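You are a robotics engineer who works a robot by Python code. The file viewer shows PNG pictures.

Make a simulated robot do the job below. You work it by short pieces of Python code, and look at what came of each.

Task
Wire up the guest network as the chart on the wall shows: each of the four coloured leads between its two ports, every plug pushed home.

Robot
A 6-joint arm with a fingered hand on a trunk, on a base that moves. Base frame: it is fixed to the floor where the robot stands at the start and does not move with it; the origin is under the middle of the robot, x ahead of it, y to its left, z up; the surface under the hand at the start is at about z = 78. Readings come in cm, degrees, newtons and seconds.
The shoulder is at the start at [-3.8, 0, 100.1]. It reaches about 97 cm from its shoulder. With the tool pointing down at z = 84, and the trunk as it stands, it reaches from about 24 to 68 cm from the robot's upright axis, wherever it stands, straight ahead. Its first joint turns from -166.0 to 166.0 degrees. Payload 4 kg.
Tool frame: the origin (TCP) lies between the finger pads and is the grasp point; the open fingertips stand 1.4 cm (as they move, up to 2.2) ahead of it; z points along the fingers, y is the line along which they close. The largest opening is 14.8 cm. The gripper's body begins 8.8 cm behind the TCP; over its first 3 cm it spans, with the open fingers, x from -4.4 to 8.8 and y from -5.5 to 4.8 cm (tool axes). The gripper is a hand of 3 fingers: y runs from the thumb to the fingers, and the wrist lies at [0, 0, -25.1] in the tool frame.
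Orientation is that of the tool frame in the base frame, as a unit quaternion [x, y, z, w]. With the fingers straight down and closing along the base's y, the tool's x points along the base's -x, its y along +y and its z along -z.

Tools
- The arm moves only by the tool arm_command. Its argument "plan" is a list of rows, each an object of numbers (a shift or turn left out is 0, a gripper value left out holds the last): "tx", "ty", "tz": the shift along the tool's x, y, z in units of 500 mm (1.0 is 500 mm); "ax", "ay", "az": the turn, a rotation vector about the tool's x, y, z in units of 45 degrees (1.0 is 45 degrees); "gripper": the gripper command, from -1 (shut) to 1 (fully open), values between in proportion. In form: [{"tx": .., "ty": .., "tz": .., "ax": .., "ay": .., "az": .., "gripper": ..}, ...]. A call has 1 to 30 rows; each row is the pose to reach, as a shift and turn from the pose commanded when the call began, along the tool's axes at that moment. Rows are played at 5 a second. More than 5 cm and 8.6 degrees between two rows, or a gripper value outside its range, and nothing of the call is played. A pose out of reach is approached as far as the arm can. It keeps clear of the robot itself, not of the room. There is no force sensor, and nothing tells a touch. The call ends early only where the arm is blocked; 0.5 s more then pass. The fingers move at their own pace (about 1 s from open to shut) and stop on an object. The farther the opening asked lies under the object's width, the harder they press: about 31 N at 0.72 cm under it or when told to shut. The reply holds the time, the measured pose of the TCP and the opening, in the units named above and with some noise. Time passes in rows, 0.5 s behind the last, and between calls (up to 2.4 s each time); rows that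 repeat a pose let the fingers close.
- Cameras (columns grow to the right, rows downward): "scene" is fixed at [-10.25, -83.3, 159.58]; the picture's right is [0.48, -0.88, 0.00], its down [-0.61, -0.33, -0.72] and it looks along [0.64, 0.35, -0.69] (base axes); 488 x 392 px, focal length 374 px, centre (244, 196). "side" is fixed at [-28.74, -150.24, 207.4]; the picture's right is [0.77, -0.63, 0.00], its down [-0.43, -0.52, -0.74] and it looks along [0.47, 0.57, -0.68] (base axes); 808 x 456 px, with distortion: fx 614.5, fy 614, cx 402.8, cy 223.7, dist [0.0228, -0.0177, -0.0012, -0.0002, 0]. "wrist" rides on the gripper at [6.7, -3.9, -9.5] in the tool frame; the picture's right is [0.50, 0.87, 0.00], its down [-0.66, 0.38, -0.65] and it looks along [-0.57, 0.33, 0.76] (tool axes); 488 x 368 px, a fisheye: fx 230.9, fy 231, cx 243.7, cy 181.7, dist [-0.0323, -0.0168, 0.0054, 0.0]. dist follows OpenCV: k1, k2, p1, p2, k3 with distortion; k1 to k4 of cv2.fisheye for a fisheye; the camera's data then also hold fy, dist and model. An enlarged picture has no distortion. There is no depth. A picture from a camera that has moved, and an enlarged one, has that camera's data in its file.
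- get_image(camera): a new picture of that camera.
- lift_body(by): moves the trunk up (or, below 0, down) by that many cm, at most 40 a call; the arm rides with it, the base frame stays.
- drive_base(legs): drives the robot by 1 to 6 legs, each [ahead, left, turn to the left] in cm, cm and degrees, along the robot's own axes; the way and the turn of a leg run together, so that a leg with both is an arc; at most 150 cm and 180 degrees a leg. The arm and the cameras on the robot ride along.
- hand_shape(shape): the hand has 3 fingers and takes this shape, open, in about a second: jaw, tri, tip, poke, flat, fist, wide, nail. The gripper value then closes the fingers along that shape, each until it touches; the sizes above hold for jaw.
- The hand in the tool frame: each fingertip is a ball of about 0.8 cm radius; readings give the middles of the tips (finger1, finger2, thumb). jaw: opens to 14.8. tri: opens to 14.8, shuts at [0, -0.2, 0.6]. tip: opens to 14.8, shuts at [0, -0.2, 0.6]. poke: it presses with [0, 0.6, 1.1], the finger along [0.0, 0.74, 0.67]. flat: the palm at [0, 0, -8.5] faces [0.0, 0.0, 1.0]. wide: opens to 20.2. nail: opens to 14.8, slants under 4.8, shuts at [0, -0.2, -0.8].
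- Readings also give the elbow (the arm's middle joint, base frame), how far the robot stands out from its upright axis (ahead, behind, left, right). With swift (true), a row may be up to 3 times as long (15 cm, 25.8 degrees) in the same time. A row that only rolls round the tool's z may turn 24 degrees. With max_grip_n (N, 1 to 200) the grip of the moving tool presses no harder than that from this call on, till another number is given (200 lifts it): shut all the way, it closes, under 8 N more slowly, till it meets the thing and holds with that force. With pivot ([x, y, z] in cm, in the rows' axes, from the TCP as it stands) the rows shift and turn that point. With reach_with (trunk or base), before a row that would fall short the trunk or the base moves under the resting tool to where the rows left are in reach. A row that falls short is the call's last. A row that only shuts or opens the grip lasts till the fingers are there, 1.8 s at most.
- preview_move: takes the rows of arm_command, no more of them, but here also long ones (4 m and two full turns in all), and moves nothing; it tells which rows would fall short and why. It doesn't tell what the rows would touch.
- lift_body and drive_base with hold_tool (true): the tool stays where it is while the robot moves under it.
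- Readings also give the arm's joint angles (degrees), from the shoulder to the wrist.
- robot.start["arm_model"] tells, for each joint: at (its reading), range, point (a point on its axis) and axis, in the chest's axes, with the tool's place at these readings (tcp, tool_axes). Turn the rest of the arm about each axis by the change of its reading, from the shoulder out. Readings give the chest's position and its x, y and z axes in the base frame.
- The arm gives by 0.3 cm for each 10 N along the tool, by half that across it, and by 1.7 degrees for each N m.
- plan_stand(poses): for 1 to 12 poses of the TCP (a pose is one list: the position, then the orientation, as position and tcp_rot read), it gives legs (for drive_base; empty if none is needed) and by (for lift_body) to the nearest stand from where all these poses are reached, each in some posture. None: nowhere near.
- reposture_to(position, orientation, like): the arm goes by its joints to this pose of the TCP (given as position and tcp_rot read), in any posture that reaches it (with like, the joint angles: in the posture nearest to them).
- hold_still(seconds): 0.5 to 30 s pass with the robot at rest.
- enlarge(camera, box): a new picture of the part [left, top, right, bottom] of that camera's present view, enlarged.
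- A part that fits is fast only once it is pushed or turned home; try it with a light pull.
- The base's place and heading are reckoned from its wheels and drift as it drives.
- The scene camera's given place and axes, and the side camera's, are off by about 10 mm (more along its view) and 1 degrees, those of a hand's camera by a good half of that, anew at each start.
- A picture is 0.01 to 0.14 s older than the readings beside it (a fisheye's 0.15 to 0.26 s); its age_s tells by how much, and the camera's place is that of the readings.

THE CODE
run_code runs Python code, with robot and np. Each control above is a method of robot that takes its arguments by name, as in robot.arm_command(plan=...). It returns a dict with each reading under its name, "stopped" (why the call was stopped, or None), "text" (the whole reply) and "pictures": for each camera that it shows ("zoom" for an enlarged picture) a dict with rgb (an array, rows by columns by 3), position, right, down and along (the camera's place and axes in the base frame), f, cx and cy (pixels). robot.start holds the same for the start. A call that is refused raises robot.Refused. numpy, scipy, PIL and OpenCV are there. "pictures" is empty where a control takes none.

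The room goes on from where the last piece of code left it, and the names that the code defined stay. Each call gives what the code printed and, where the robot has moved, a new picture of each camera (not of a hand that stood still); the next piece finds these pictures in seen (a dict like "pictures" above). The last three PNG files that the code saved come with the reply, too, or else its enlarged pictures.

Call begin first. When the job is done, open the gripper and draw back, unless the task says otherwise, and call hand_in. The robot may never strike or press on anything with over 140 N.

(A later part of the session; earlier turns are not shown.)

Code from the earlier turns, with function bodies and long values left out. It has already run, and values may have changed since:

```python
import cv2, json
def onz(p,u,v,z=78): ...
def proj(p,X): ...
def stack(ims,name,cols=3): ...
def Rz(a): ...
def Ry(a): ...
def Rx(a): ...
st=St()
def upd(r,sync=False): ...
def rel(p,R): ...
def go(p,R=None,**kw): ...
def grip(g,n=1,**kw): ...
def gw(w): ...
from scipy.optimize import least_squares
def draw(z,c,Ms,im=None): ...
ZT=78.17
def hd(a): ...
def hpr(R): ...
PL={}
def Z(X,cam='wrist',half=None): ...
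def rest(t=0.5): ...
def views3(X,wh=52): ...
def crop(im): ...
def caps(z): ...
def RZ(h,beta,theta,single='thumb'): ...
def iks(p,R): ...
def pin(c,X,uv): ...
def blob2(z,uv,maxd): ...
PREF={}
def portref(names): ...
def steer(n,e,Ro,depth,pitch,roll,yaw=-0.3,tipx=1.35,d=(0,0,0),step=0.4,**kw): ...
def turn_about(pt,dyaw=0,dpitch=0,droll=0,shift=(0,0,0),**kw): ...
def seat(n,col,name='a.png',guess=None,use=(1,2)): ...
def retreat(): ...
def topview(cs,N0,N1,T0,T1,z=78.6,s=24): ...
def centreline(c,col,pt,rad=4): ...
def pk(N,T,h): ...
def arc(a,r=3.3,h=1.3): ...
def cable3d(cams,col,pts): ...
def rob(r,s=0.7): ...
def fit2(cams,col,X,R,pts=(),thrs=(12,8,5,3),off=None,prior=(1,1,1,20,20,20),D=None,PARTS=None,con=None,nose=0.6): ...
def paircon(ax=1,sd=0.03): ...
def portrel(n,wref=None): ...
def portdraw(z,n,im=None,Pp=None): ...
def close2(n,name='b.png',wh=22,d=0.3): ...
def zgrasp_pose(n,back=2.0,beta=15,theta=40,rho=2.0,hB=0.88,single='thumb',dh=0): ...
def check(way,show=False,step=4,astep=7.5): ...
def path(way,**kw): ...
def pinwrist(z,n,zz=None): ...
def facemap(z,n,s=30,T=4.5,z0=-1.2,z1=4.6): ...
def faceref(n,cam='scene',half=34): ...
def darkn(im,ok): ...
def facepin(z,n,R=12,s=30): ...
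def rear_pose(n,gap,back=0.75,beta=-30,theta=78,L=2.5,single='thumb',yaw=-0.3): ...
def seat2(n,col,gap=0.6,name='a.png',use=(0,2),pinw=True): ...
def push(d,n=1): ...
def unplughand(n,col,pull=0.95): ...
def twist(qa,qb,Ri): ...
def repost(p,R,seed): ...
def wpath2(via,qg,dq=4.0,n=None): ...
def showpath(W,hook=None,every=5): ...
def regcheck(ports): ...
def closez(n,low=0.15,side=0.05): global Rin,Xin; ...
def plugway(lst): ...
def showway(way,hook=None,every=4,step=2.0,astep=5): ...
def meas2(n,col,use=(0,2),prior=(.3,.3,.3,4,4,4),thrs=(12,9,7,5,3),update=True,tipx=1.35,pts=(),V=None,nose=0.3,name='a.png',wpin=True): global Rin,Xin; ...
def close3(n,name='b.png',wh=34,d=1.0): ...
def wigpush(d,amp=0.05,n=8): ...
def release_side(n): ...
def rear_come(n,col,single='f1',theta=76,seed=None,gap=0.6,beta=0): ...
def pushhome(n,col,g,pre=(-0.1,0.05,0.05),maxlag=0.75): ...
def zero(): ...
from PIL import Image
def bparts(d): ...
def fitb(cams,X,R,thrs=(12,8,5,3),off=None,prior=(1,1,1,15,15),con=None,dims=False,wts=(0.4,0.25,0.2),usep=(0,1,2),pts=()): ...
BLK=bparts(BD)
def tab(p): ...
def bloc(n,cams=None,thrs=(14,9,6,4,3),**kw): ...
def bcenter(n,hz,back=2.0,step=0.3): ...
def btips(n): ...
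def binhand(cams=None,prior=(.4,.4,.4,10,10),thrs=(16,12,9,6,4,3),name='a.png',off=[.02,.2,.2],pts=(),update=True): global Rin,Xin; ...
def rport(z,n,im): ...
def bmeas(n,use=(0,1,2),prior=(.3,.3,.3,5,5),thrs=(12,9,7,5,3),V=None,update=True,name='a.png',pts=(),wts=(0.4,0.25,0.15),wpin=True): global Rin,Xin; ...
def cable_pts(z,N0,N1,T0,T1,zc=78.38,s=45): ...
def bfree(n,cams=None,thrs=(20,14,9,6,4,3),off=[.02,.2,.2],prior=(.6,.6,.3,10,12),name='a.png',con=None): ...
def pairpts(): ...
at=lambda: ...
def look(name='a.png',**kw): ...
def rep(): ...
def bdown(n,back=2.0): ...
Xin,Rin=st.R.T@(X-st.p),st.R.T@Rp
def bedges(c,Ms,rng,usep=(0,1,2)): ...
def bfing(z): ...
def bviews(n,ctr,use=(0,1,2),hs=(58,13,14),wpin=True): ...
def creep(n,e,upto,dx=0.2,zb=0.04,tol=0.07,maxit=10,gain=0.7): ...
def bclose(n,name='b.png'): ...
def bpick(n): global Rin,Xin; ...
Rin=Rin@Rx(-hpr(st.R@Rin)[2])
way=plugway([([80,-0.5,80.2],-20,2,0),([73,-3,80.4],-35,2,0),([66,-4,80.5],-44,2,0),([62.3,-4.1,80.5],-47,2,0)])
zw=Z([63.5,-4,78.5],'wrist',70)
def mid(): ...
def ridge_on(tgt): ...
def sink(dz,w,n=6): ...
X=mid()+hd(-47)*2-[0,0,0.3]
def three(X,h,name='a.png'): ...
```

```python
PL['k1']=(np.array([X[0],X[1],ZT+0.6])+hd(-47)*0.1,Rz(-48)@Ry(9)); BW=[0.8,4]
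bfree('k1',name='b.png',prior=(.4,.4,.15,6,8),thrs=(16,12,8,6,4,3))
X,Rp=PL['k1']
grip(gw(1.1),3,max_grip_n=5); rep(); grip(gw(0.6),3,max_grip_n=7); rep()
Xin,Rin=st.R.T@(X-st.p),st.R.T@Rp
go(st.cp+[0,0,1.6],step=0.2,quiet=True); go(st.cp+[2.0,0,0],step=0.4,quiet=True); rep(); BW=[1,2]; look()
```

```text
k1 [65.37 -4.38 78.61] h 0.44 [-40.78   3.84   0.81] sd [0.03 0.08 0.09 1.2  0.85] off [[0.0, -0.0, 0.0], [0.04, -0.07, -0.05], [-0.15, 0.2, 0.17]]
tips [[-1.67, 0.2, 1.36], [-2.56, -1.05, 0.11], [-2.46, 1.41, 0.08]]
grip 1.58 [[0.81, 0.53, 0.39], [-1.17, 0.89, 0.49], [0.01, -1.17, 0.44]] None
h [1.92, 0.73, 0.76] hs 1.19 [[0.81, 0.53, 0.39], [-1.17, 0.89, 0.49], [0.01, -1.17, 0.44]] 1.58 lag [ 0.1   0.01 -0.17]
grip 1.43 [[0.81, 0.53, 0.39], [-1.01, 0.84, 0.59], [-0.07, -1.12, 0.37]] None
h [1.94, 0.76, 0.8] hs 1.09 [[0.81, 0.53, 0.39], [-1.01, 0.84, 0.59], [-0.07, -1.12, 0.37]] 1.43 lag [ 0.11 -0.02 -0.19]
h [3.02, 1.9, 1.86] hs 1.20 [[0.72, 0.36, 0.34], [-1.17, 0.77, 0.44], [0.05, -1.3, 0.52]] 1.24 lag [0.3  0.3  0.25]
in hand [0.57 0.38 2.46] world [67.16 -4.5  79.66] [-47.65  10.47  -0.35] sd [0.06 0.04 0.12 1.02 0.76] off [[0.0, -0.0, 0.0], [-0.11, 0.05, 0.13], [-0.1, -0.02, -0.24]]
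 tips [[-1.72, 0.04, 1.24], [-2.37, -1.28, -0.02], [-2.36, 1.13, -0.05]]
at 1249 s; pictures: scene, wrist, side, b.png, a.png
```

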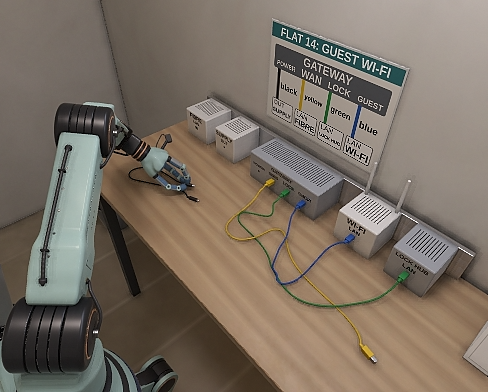

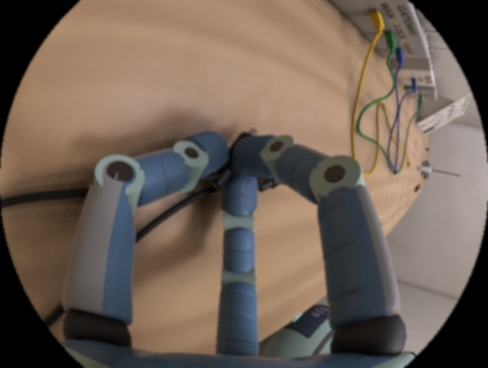

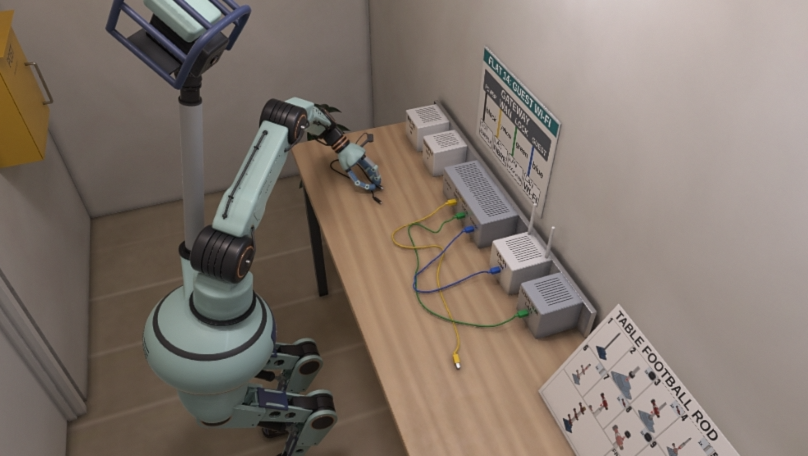

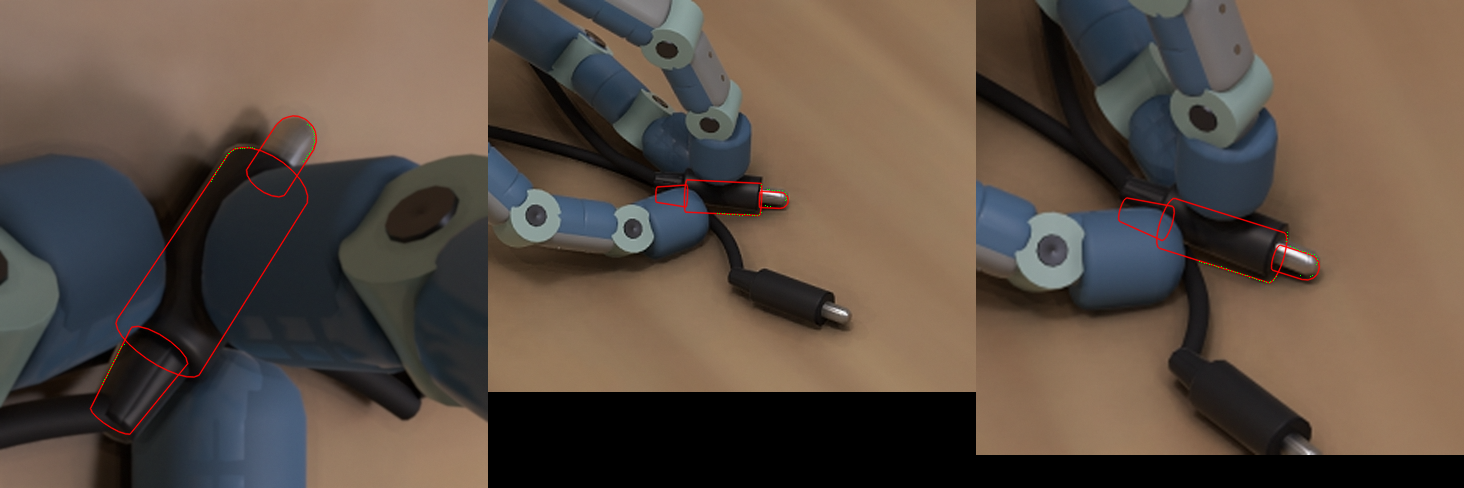

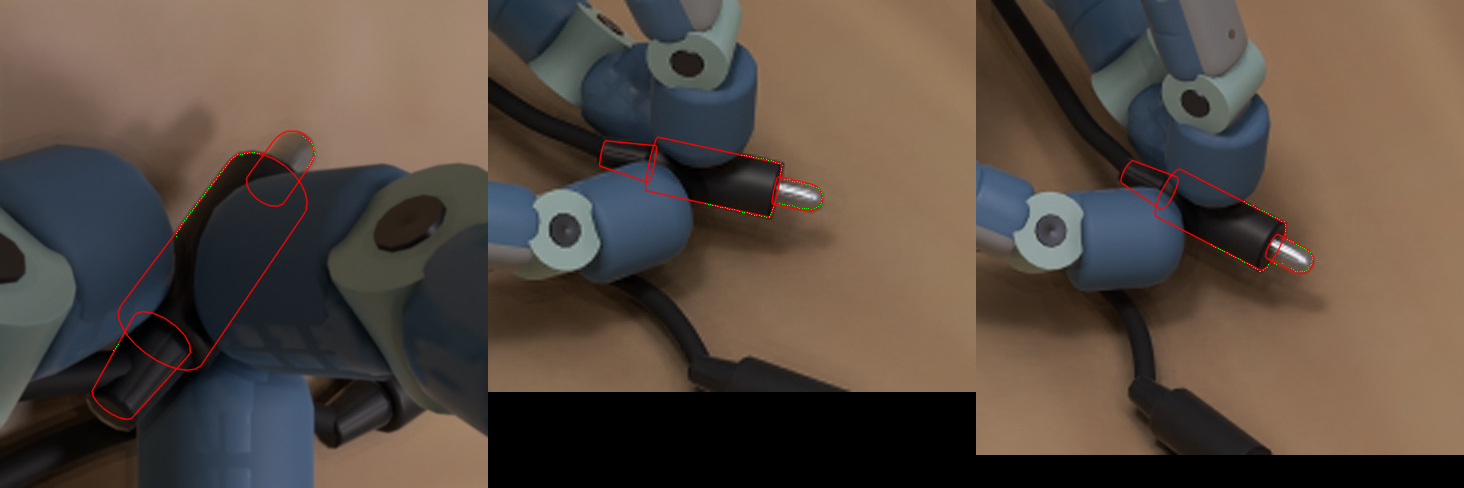

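```python
R=RZ(-47,0,48,'f1')
go(np.array([60.7,-2.6,81.5]),R,step=0.8,quiet=True); rest(); rep(); look(thrs=(10,7,5,4,3))
zw=Z([63.5,-4,78.5],'wrist',70); Image.fromarray(topview(zw,60,68,-10,1,z=78.38,s=70)).save('b.png')
for r_ in cable_pts(zw,62.0,66.5,-7,0): print(r_[0],[(float(a),b) for a,b in r_[1]])
```

```text
rest [60.44 -2.83 81.32] fk [60.5  -2.92 81.46] cmd [60.7 -2.6 81.5]
h [3.51, 2.39, 2.35] hs 1.20 [[0.72, 0.36, 0.34], [-1.17, 0.77, 0.44], [0.05, -1.3, 0.52]] 1.24 lag [0.26 0.23 0.18]
in hand [0.66 0.55 2.5 ] world [61.99 -4.68 80.26] [-48.97  10.35  -0.16] sd [0.06 0.04 0.12 0.76 0.57] off [[0.0, -0.0, 0.0], [-0.04, 0.04, 0.12], [0.03, -0.03, -0.15]]
 tips [[-1.86, 0.13, 1.11], [-2.48, -1.2, -0.15], [-2.49, 1.2, -0.18]]
0.0 [(62.57, 0.47)]
-0.49 [(62.81, 0.47)]
-0.98 [(63.04, 0.44)]
-1.47 [(63.26, 0.47)]
-1.96 [(63.44, 0.44)]
-2.44 [(63.62, 0.44)]
-2.93 [(63.77, 0.42)]
-3.42 [(63.9, 0.42)]
-3.91 [(63.98, 0.4)]
-4.4 [(64.04, 0.4)]
-4.89 [(64.07, 0.4)]
-5.38 [(64.04, 0.4)]
-5.87 [(63.97, 0.42), (62.16, 0.31)]
-6.36 [(63.89, 0.44), (62.22, 0.44)]
-6.84 [(63.76, 0.49), (62.13, 0.27)]
at 1251 s; pictures: scene, wrist, side, a.png, b.png
```

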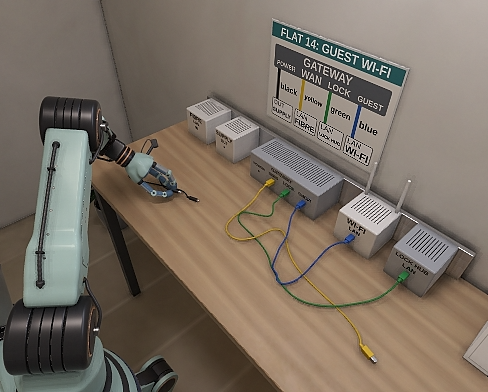

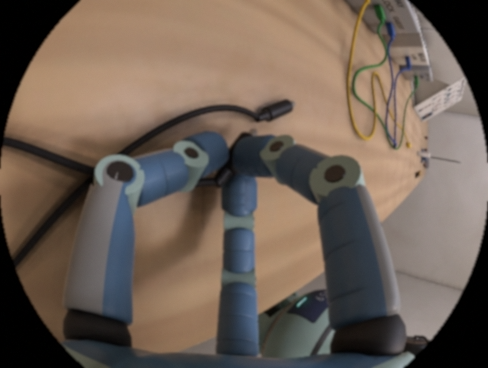

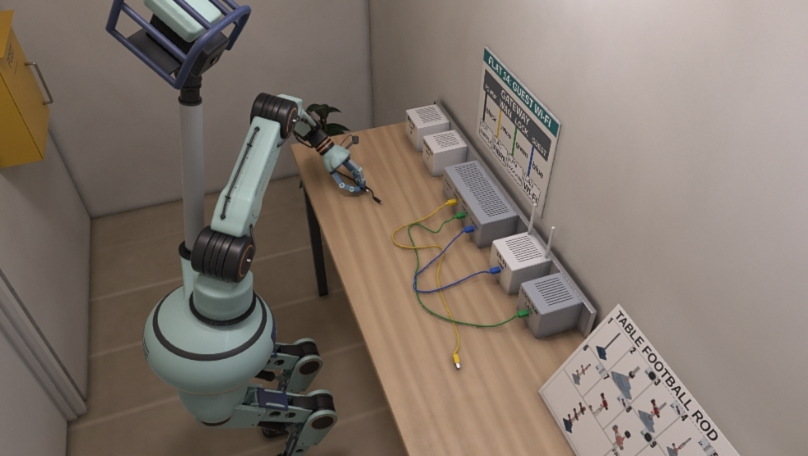

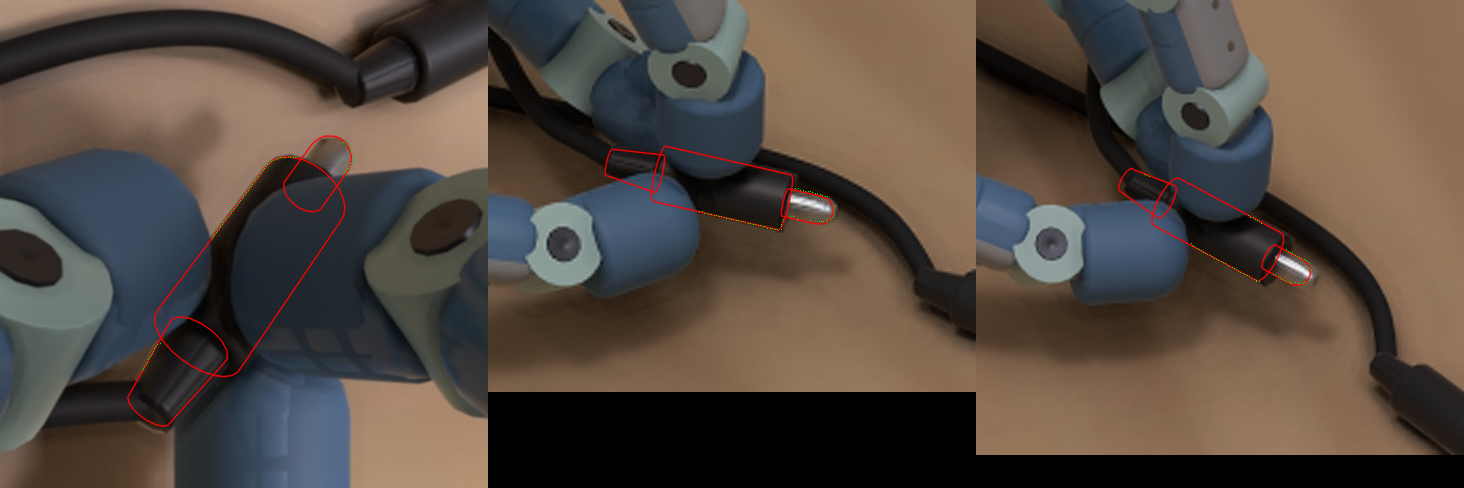

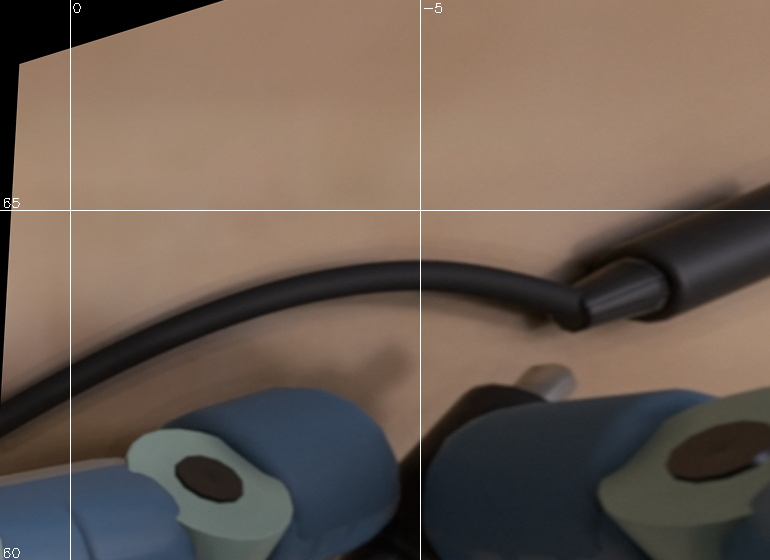

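```python
tgt=[63.22,-2.13]
go(st.cp+np.array([*tgt,ZT+1.8])-mid(),step=0.4,quiet=True); rest()
go(st.cp+np.array([*tgt,ZT+1.3])-mid(),step=0.15,quiet=True); rest(); print('mid',mid()-[*tgt,ZT])
d=np.array([*tgt,ZT+0.95])-mid(); go(st.cp+d*[0.7,0.7,1],step=0.1,quiet=True); rest(); print('mid',mid()-[*tgt,ZT]); rep()
X=mid()+hd(-48)*2.3-[0,0,0.3]; three(X,-48,'b.png')
sink(mid()[2]-ZT-0.72+0.1,1.85,n=4); grip(gw(1.85),3); rep()
three(X,-48)
```

```text
rest [63.15 -2.05 80.82] fk [63.26 -2.07 80.98] cmd [63.55 -1.92 80.93]
rest [63.55 -2.   80.24] fk [63.51 -2.25 80.18] cmd [63.7  -2.   80.36]
mid [0.31 0.09 1.28]
rest [63.31 -2.29 79.97] fk [63.3  -2.31 79.96] cmd [63.48 -2.06 80.03]
mid [ 0.06 -0.18  1.04]
h [2.17, 1.09, 1.0] hs 1.18 [[0.72, 0.36, 0.34], [-1.06, 0.78, 0.48], [0.05, -1.3, 0.52]] 1.18 lag [0.18 0.23 0.06]
h [2.11, 0.81, 0.9] hs 1.34 [[0.87, 0.57, 0.46], [-1.31, 0.91, 0.47], [0.03, -1.4, 0.36]] 1.86 lag [ 0.1   0.15 -0.21]
grip 1.8 [[1.02, 0.59, 0.4], [-1.31, 0.91, 0.47], [0.03, -1.4, 0.36]] None
h [2.29, 0.85, 0.95] hs 1.34 [[1.02, 0.59, 0.4], [-1.31, 0.91, 0.47], [0.03, -1.4, 0.36]] 1.8 lag [ 0.14  0.17 -0.25]
at 1259 s; pictures: scene, wrist, side, b.png, a.png
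```

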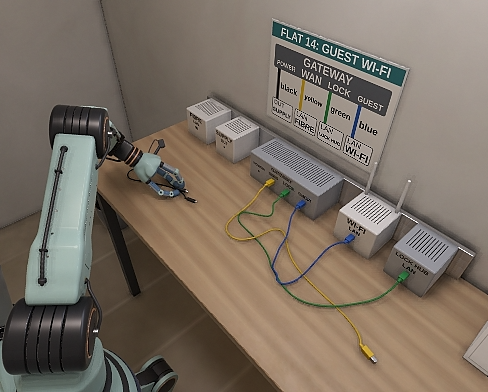

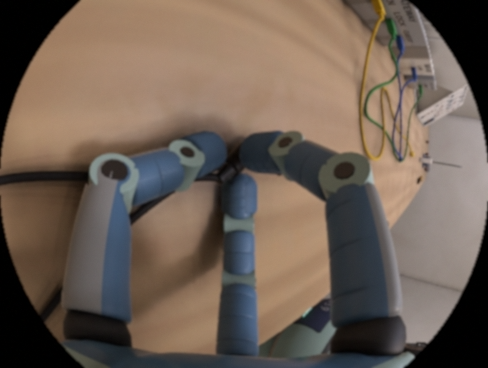

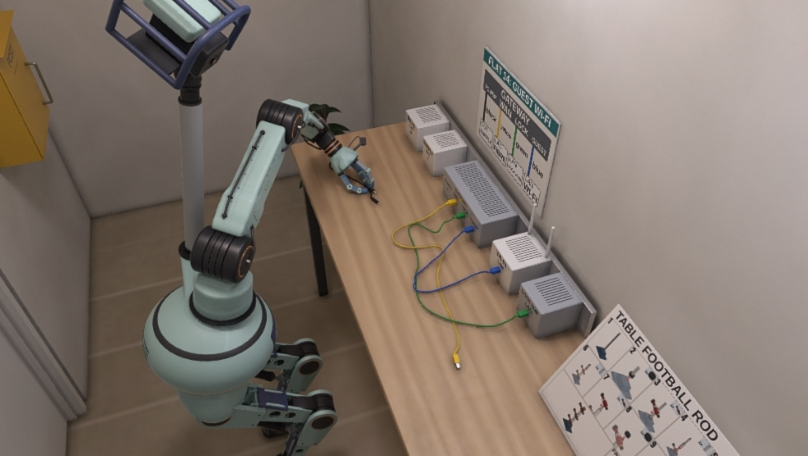

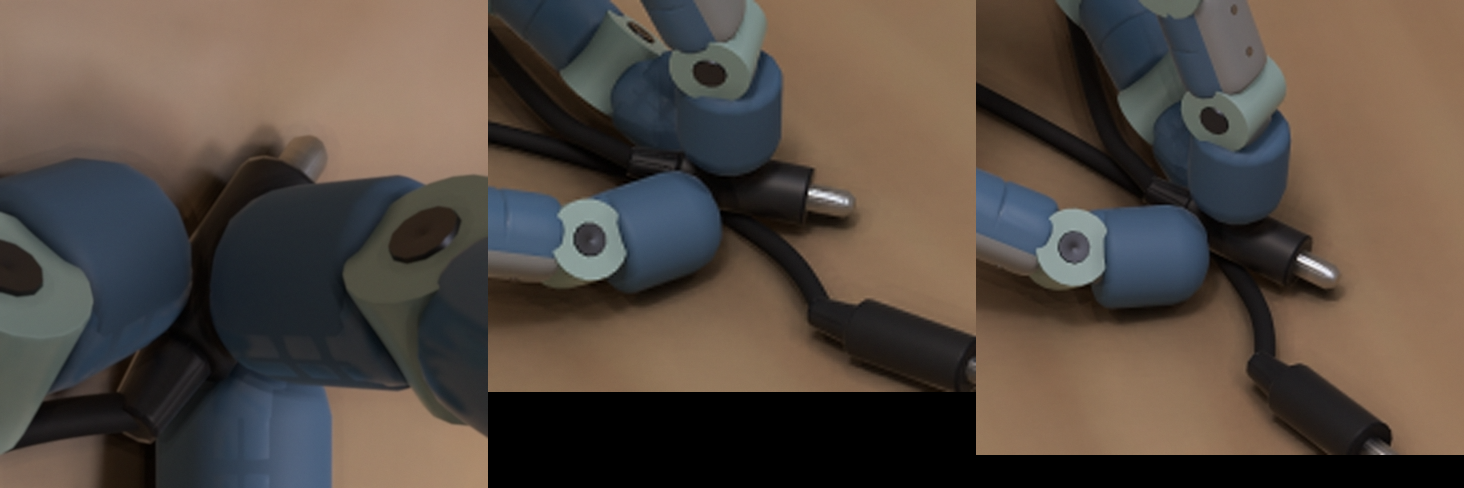

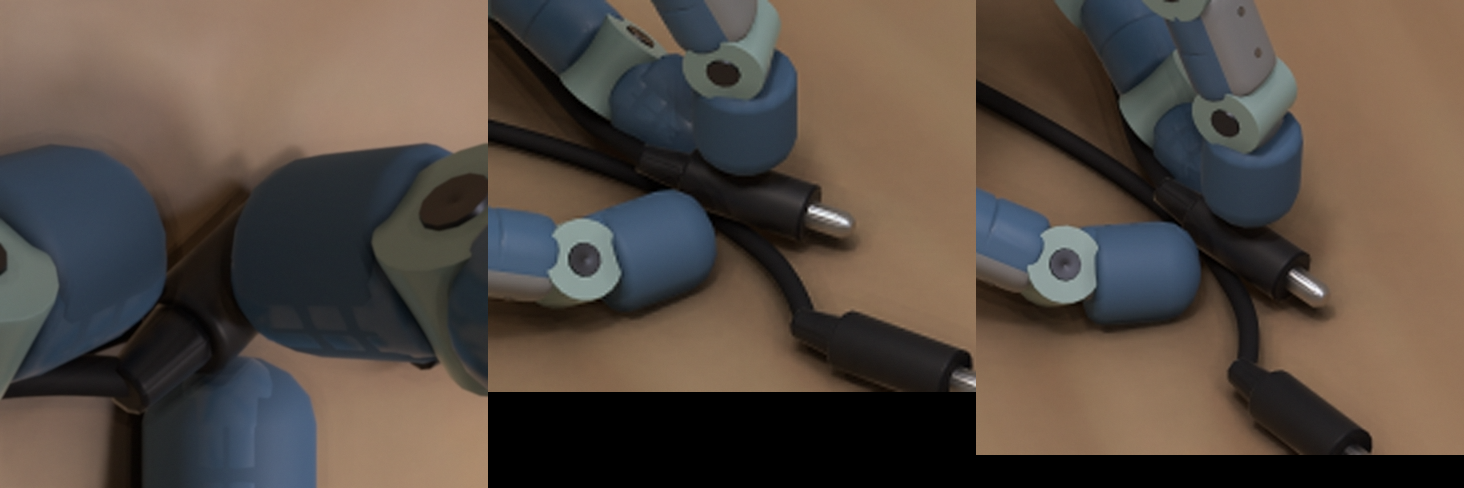

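```python
V=[Z(X-hd(-48),'wrist',48),Z(X-hd(-48)*1.5,'scene',14),Z(X-hd(-48)*1.5,'side',16)]
pts=[(0,[-3.5,0,0],(130,386)),(1,[0.675,0,0],(354,226)),(1,[-3.5,0,0],(155,158)),(2,[0.675,0,0],(499,295)),(2,[-3.5,0,0],(346,189))]
BW=[0.8,4]
onT=lambda X,R:np.array([(X[2]-(ZT+0.55*np.cos(np.arcsin(-R[2,0]))))/0.05])
Xo,Ro,ims=fitb(V,[X[0],X[1],ZT+0.55],Rz(-55)@Ry(9),thrs=(5,4,3),prior=(.6,.6,.4,10,12),off=[.02,.15,.2],pts=pts,wts=(0.3,0.25,0.15),con=onT); PL['k1']=(Xo,Ro); print(Xo,hpr(Ro),fitb.off.round(2)); btips('k1'); rep()
stack([crop(i) for i in ims],'a.png')
```

```text
[64.75 -4.2  78.69] [-55.69  11.95  -0.13] [[ 0.   -0.    0.  ]
 [-0.03 -0.01 -0.04]
 [-0.15  0.2   0.19]]
tips [[-1.68, 0.11, 1.45], [-2.32, -1.48, -0.16], [-2.81, 1.14, -0.16]]
h [2.29, 0.85, 0.95] hs 1.34 [[1.02, 0.59, 0.4], [-1.31, 0.91, 0.47], [0.03, -1.4, 0.36]] 1.8 lag [ 0.14  0.17 -0.25]
at 1259 s; pictures: a.png
```

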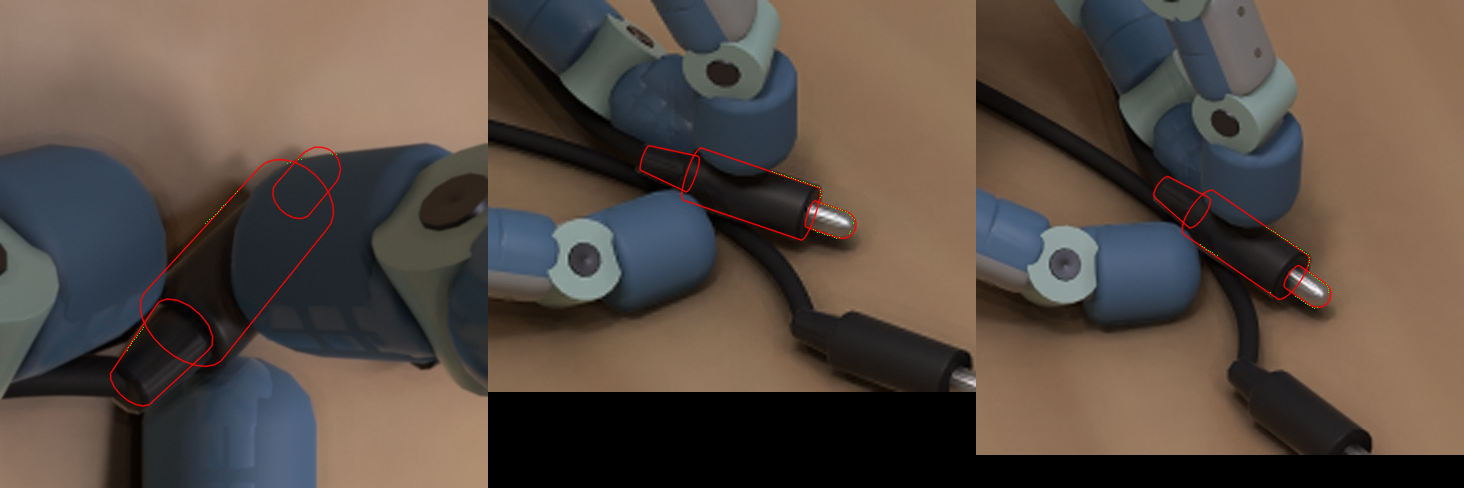

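```python
m=mid(); turn_about(m+(st.cp-st.p),dyaw=-7,quiet=True,step=0.1,astep=1.5); rep(); btips('k1')
go(st.cp+hd(-55)*0.55+hd(35)*0.1+[0,0,-0.05],step=0.1,quiet=True); rep(); btips('k1')
X=PL['k1'][0]; V=[Z(X-hd(-55),'wrist',48),Z(X-hd(-55)*1.5,'scene',14),Z(X-hd(-55)*1.5,'side',16)]
bfree('k1',V,con=onT,prior=(.3,.3,.2,4,5),thrs=(12,8,6,4,3),off=[.02,.15,.2])
```

```text
h [2.32, 0.86, 0.81] hs 1.39 [[1.02, 0.59, 0.4], [-1.38, 0.93, 0.46], [-0.03, -1.5, 0.48]] 1.81 lag [ 0.22  0.04 -0.28]
tips [[-1.81, -0.03, 1.45], [-2.66, -1.56, -0.22], [-2.76, 1.22, -0.29]]
h [2.34, 0.87, 0.77] hs 1.49 [[1.02, 0.59, 0.4], [-1.38, 0.93, 0.46], [-0.02, -1.72, 0.47]] 1.91 lag [ 0.49  0.   -0.35]
tips [[-1.46, -0.12, 1.55], [-2.3, -1.65, -0.13], [-2.48, 1.32, -0.27]]
k1 [64.81 -4.38 78.68] h 0.51 [-59.77  15.15  -1.08] sd [0.03 0.04 0.04 0.78 0.55] off [[0.0, -0.0, 0.0], [-0.09, 0.09, 0.04], [-0.04, 0.11, 0.12]]
tips [[-1.71, -0.18, 1.43], [-2.35, -1.76, -0.29], [-2.72, 1.19, -0.45]]
at 1262 s; pictures: scene, wrist, side, a.png
```

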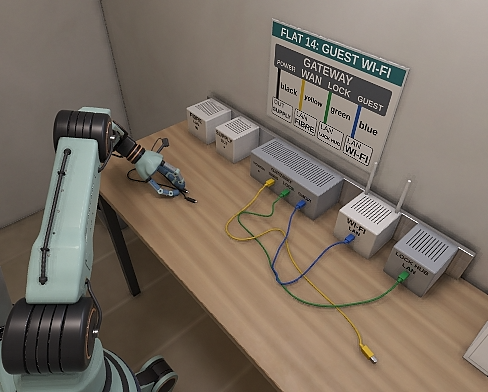

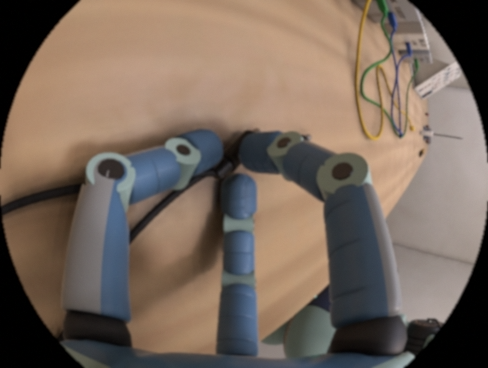

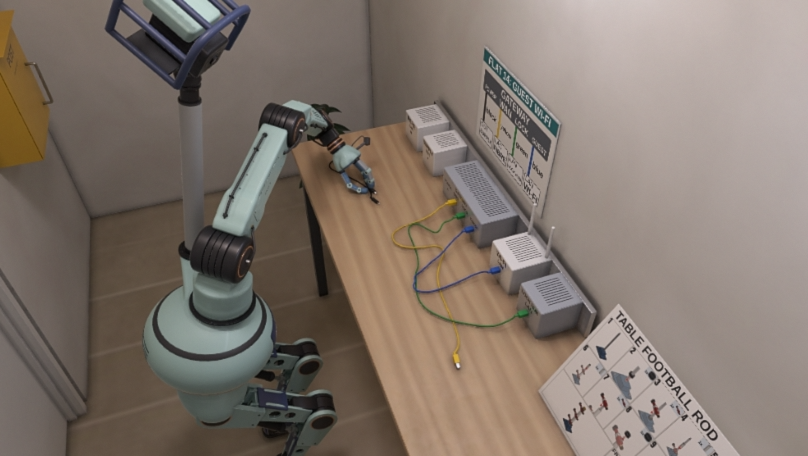

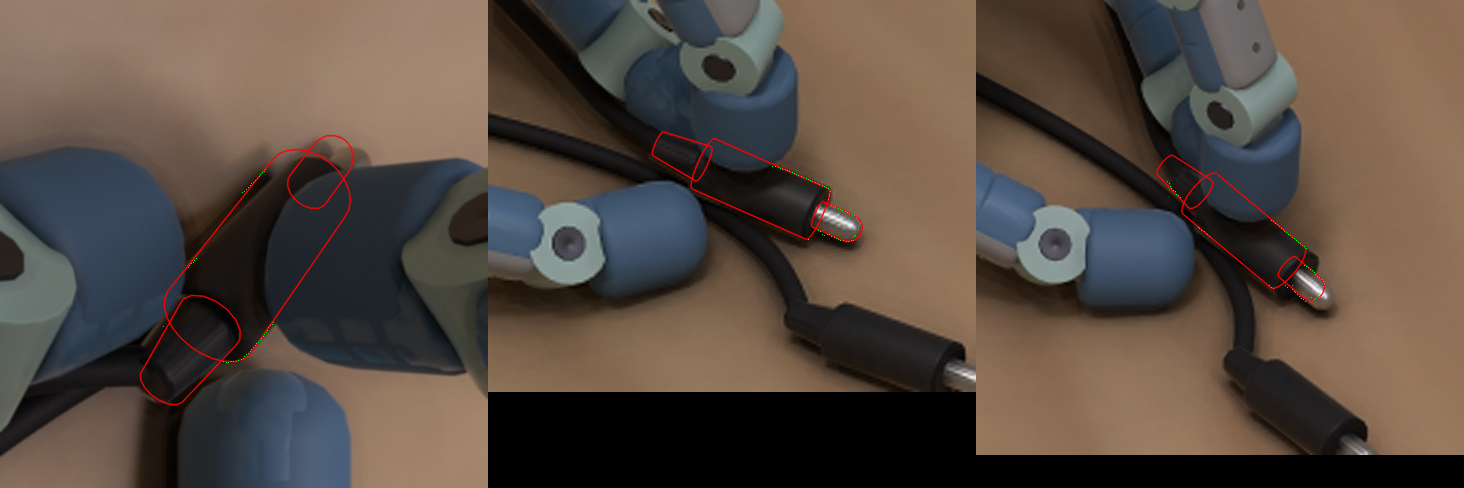

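```python
go(st.cp+hd(35)*0.3+[0,0,0.1],step=0.1,quiet=True); rep()
go(st.cp+hd(-57)*0.45,step=0.1,quiet=True); rep(); btips('k1')
X=PL['k1'][0]; V=[Z(X-hd(-55),'wrist',48),Z(X-hd(-55)*1.5,'scene',14),Z(X-hd(-55)*1.5,'side',16)]
for z,o in zip(V[1:],([-0.03,-0.01,-0.04],[-0.15,0.2,0.19])): z['position']=z['position']+o
bfree('k1',V,con=onT,prior=(.3,.3,.2,4,5),thrs=(14,10,8,6,4,3),off=[.03,.05,.05])
```

```text
h [2.3, 0.84, 0.84] hs 1.37 [[1.02, 0.59, 0.4], [-1.38, 0.93, 0.46], [-0.01, -1.45, 0.45]] 1.72 lag [ 0.36  0.09 -0.21]
h [2.27, 0.81, 0.67] hs 1.42 [[1.02, 0.59, 0.4], [-1.38, 0.93, 0.46], [-0.09, -1.61, 0.5]] 1.86 lag [ 0.44 -0.06 -0.18]
tips [[-1.31, 0.21, 1.47], [-1.96, -1.37, -0.25], [-2.28, 1.45, -0.43]]
k1 [64.98 -4.84 78.69] h 0.52 [-68.    8.8  -2.8] sd [0.03 0.04 0.03 0.75 0.42] off [[-0.0, -0.0, -0.0], [0.01, 0.01, 0.01], [-0.01, 0.01, 0.01]]
tips [[-1.65, 0.05, 1.52], [-2.24, -1.63, -0.14], [-2.99, 1.12, -0.26]]
at 1265 s; pictures: scene, wrist, side, a.png
```

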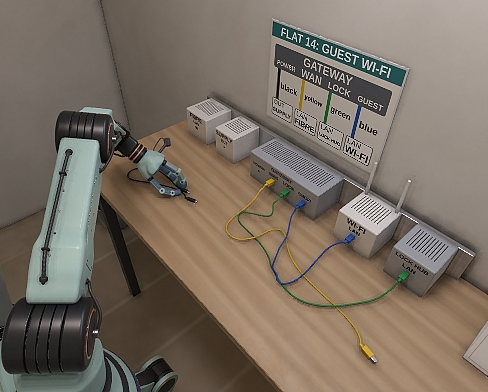

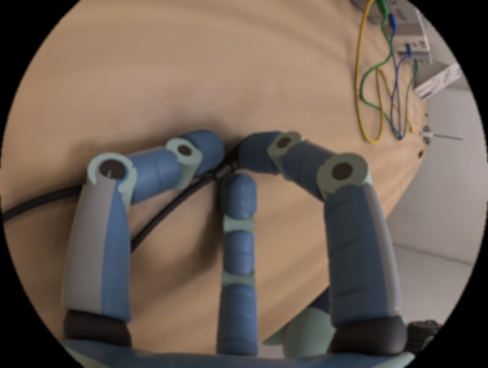

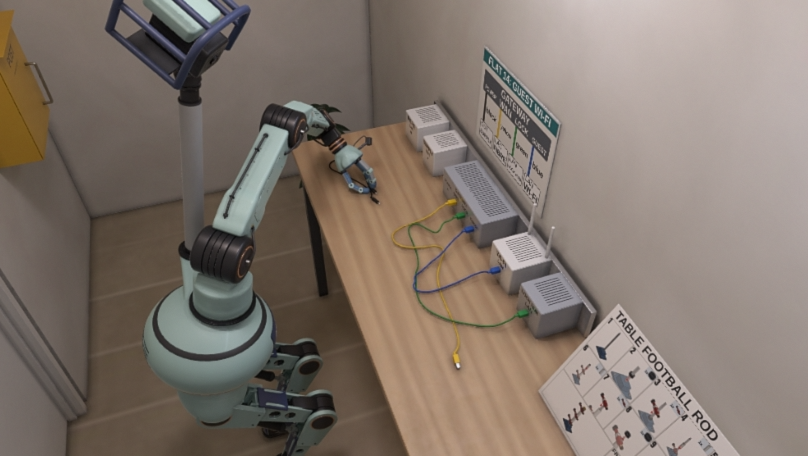

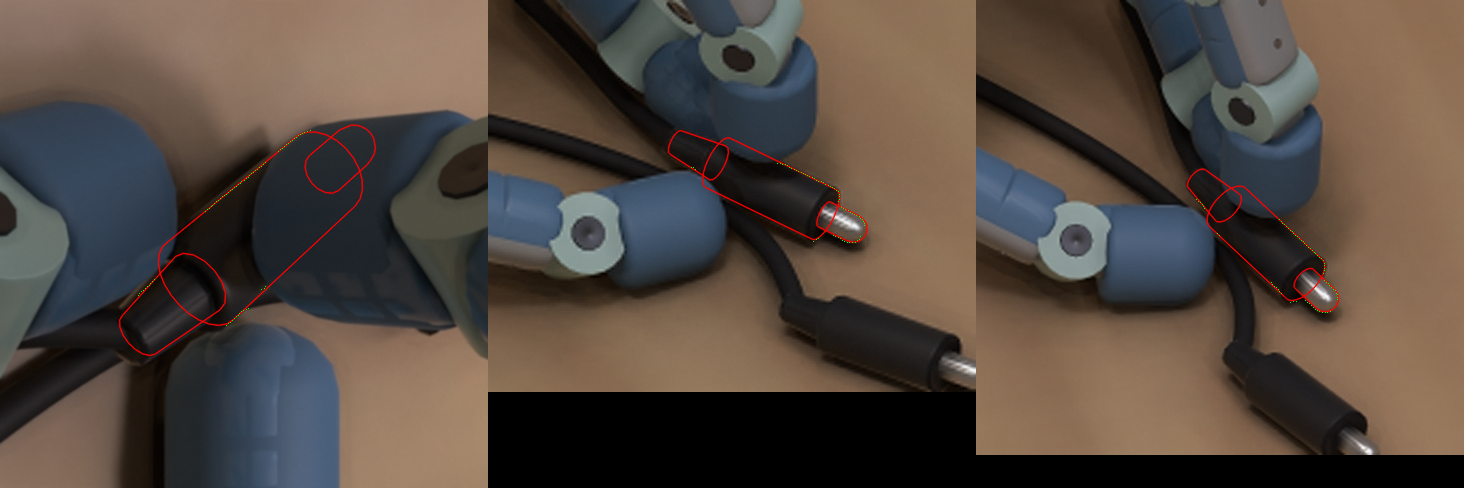

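```python
X,Rp=PL['k1']
sink(0.12,1.4,n=3); btips('k1')
sink(0.08,1.0,n=3); btips('k1'); three(X,-60,'b.png')
grip(gw(0.55),3,max_grip_n=6); rep()
Xin,Rin=st.R.T@(X-st.p),st.R.T@(Rz(-62)@Ry(10))
go(st.cp+[0,0,1.6],step=0.2,quiet=True); go(st.cp+[2.5,0,0],step=0.4,quiet=True); rep(); BW=[1,2]; look()
```

```text
h [2.01, 0.88, 0.88] hs 1.12 [[0.73, 0.51, 0.29], [-1.09, 0.79, 0.37], [0.01, -1.16, 0.35]] 1.62 lag [ 0.16  0.07 -0.18]
tips [[-1.64, 0.12, 1.26], [-2.05, -1.15, -0.01], [-2.63, 1.01, 0.01]]
h [2.0, 0.87, 0.87] hs 1.12 [[0.73, 0.51, 0.29], [-1.09, 0.79, 0.37], [0.01, -1.16, 0.35]] 1.61 lag [ 0.17  0.08 -0.25]
tips [[-1.63, 0.11, 1.25], [-2.04, -1.16, -0.02], [-2.62, 1.0, -0.0]]
grip 1.45 [[0.72, 0.47, 0.45], [-1.09, 0.67, 0.46], [0.01, -1.16, 0.35]] None
h [1.88, 0.78, 0.88] hs 1.07 [[0.72, 0.47, 0.45], [-1.09, 0.67, 0.46], [0.01, -1.16, 0.35]] 1.45 lag [ 0.19  0.08 -0.26]
h [3.23, 2.04, 2.08] hs 0.93 [[0.95, 0.53, 0.58], [-0.86, 0.53, 0.63], [0.05, -1.08, 0.53]] 0.39 lag [0.12 0.13 0.07]
in hand [0.41 0.68 2.35] world [67.75 -4.83 79.93] [-54.91  28.14   2.06] sd [0.26 0.15 0.51 4.18 3.78] off [[-0.0, 0.0, -0.0], [0.0, 0.0, 0.0], [0.0, 0.0, 0.0]]
 tips [[-1.63, 0.42, 0.78], [-1.94, -0.57, -0.7], [-2.07, 1.28, -0.79]]
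at 1271 s; pictures: scene, wrist, side, b.png, a.png
```

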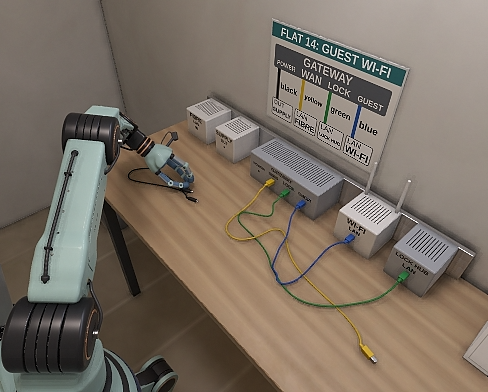

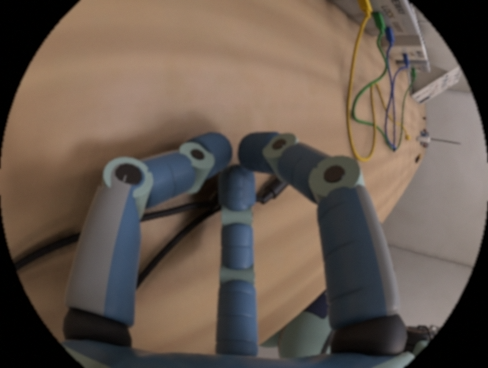

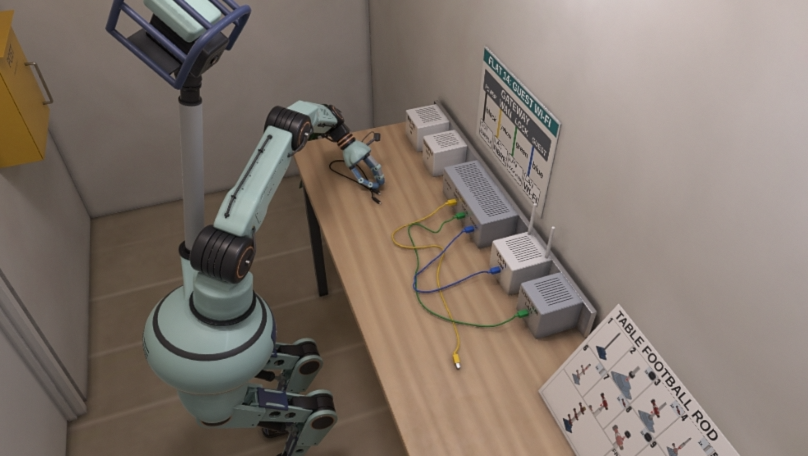

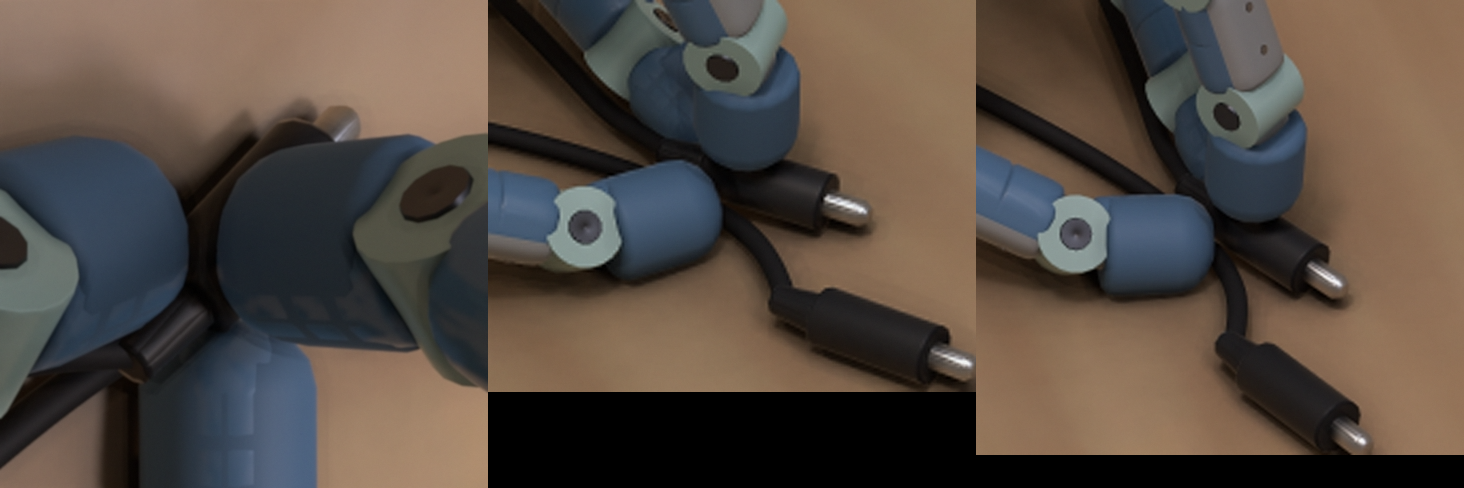

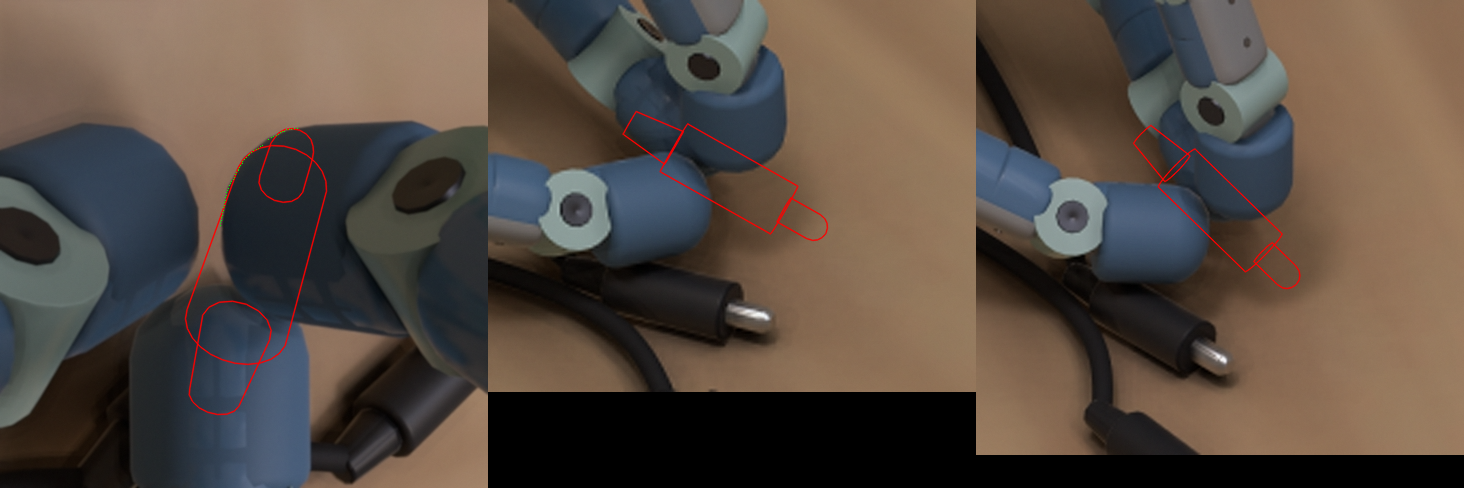

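```python
grip(gw(4.5),3,max_grip_n=4)
go(st.cp+[0,0,8],step=2,quiet=True)
R=RZ(-45,0,50,'f1'); print(iks([85,-10.5,90],R))
path([([76,-7,94],R),([83,-8.5,93],R)],step=2.5); rest()
C0=np.array([85.65,-11,88.4])
G1=Z(C0,'wrist',60); G2=Z(C0,'scene',18); G3=Z(C0,'side',18)
go([82.5,-12.5,93],RZ(-5,0,50,'f1'),step=2,astep=5,quiet=True); rest()
G4=Z(C0,'wrist',60)
def boxdraw(z,C,rho=0.45,im=None,L=5,sg=-1):
    im=z['rgb'].copy() if im is None else im; C=np.array(C,float)
    for d in ([L,0,0],[0,sg*L,0],[0,0,-L]):
        q=proj(z,np.array([C,C+np.array(d)])); cv2.line(im,tuple((q[0]*8).round().astype(int)),tuple((q[1]*8).round().astype(int)),(255,0,0),1,cv2.LINE_AA,3)
    return im
for z in (G2,G3): z['position']=z['position']+PREF['POWER',z['cam']]
stack([boxdraw(G1,C0),boxdraw(G4,C0)],'a.png'); stack([boxdraw(G2,C0),crop(boxdraw(G3,C0))],'b.png')
```

```text
grip 4.44 [[2.67, 1.5, 0.58], [-2.5, 1.82, 0.51], [0.01, -3.19, 0.7]] None
[[-39, 56, 0, 42, -59, 76, 160], [-39, 56, 0, 42, 121, -76, -20]]
at [82.72 -8.74 92.62] err [-0.28 -0.24 -0.38] [0.09 0.42 0.06] w 4.42 j [-41.9, 53.5, 0.0, 43.2, 121.2, -78.7, -20.1]
rest [82.72 -8.73 92.63] fk [82.8  -8.76 92.7 ] cmd [83.  -8.5 93. ]
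rest [ 82.35 -12.67  92.65] fk [ 82.43 -12.69  92.72] cmd [ 82.5 -12.5  93. ]
at 1279 s; pictures: scene, wrist, side, a.png, b.png
```

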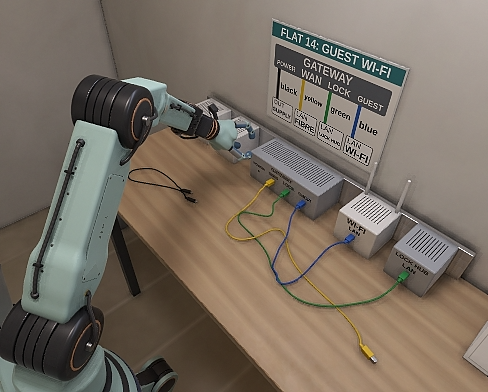

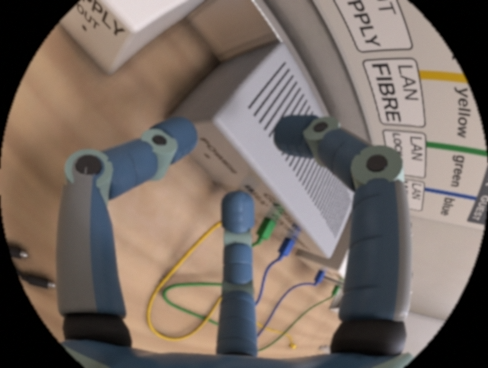

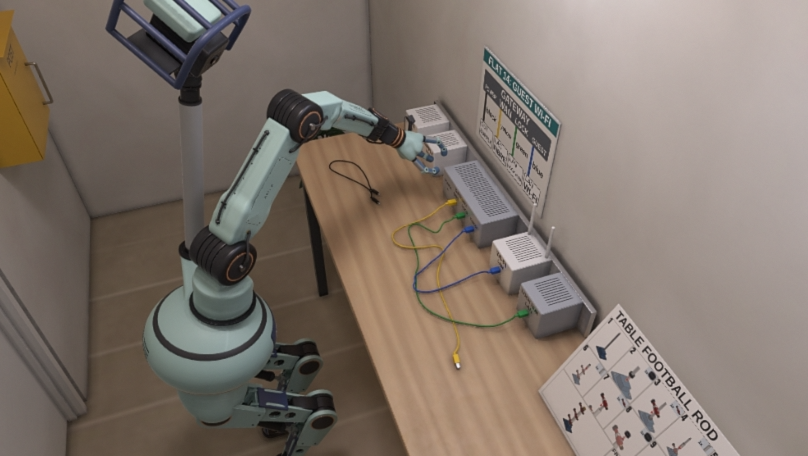

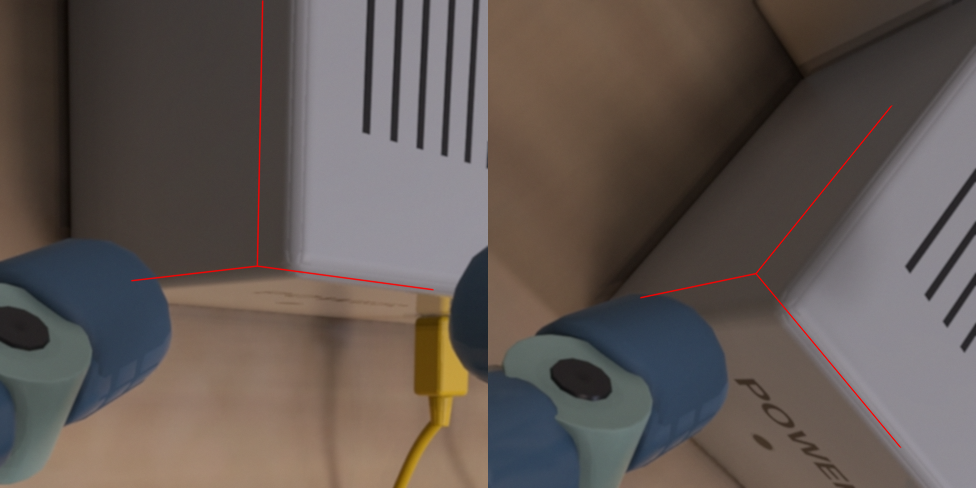

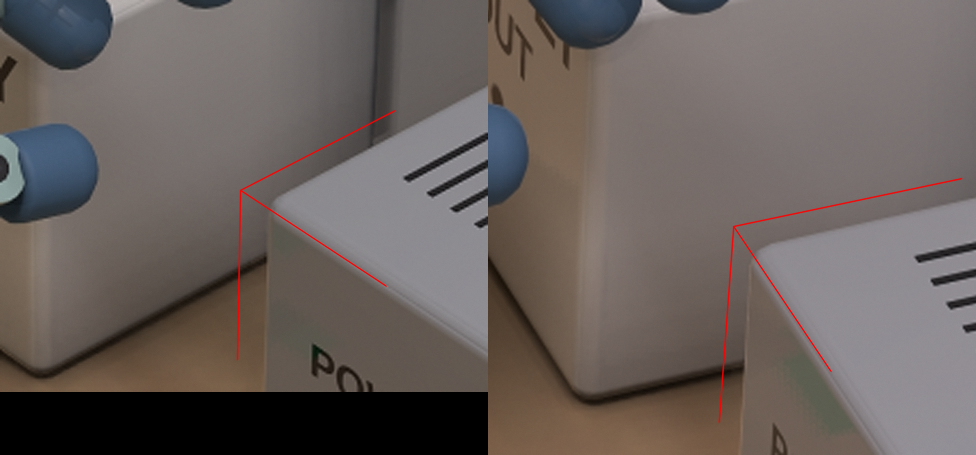

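```python
def tri(obs):
    f=lambda X:np.concatenate([(proj(z,X)[0]-np.array(uv))*np.linalg.norm(X-z['position'])/z['f'] for z,uv in obs])
    s=least_squares(f,C0); return s.x,s.fun.round(2)
print('wrist only',tri([(G1,(292,268)),(G4,(295,309))]))
print('fixed only',tri([(G2,(273,205)),(G3,(429,251))]))
print('all',tri([(G1,(292,268)),(G4,(295,309)),(G2,(273,205)),(G3,(429,251))]))
print(facepin(G4,'POWER',R=18))
# plane constraint N=85.78
for z,uv in ((G1,(292,268)),(G4,(295,309)),(G2,(273,205)),(G3,(429,251))): print(z['cam'],onz(z,uv[0],uv[1],88.25))
go([74,-8,92],RZ(-35,0,48,'f1'),step=2.5,quiet=True)
PL['k1']=(np.array([65.5,-5.0,78.72]),Rz(-60)); KW=dict(beta=0,theta=48,hB=1.0,back=1.8,single='f1')
p,R=zgrasp_pose('k1',**KW); path([(p+[1,0,6],R),(p+[0.3,0.2,2.0],R)],step=2,quiet=True); rest()
X,Rp=PL['k1']; V=views3(X-Rp[:,0]*1.5,58)
stack([crop(draw(z,z,[m@Rp.T+X for m in BLK])) for k,z in enumerate(V)],'a.png')
Image.fromarray(topview(V[0],60,70,-10,1,z=78.7,s=60)).save('b.png')
```

```text
wrist only (array([ 85.7 , -11.92,  88.28]), array([-0.02,  0.01,  0.02, -0.  ]))
fixed only (array([ 85.71, -12.08,  88.53]), array([-0.  , -0.01, -0.  ,  0.01]))
all (array([ 85.74, -11.91,  88.36]), array([ 0.02, -0.04,  0.09, -0.05, -0.09,  0.05, -0.04,  0.04]))
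facepin 0.91 [0.1  0.07 0.  ]
[0.1  0.07 0.  ]
wrist [ 85.72 -11.97  88.25]
wrist [ 85.69 -11.92  88.25]
scene [ 85.96 -11.8   88.25]
side [ 85.87 -11.75  88.25]
rest [64.65 -3.28 81.8 ] fk [64.69 -3.31 81.98] cmd [64.92 -3.27 82.11]
at 1283 s; pictures: scene, wrist, side, a.png, b.png
```

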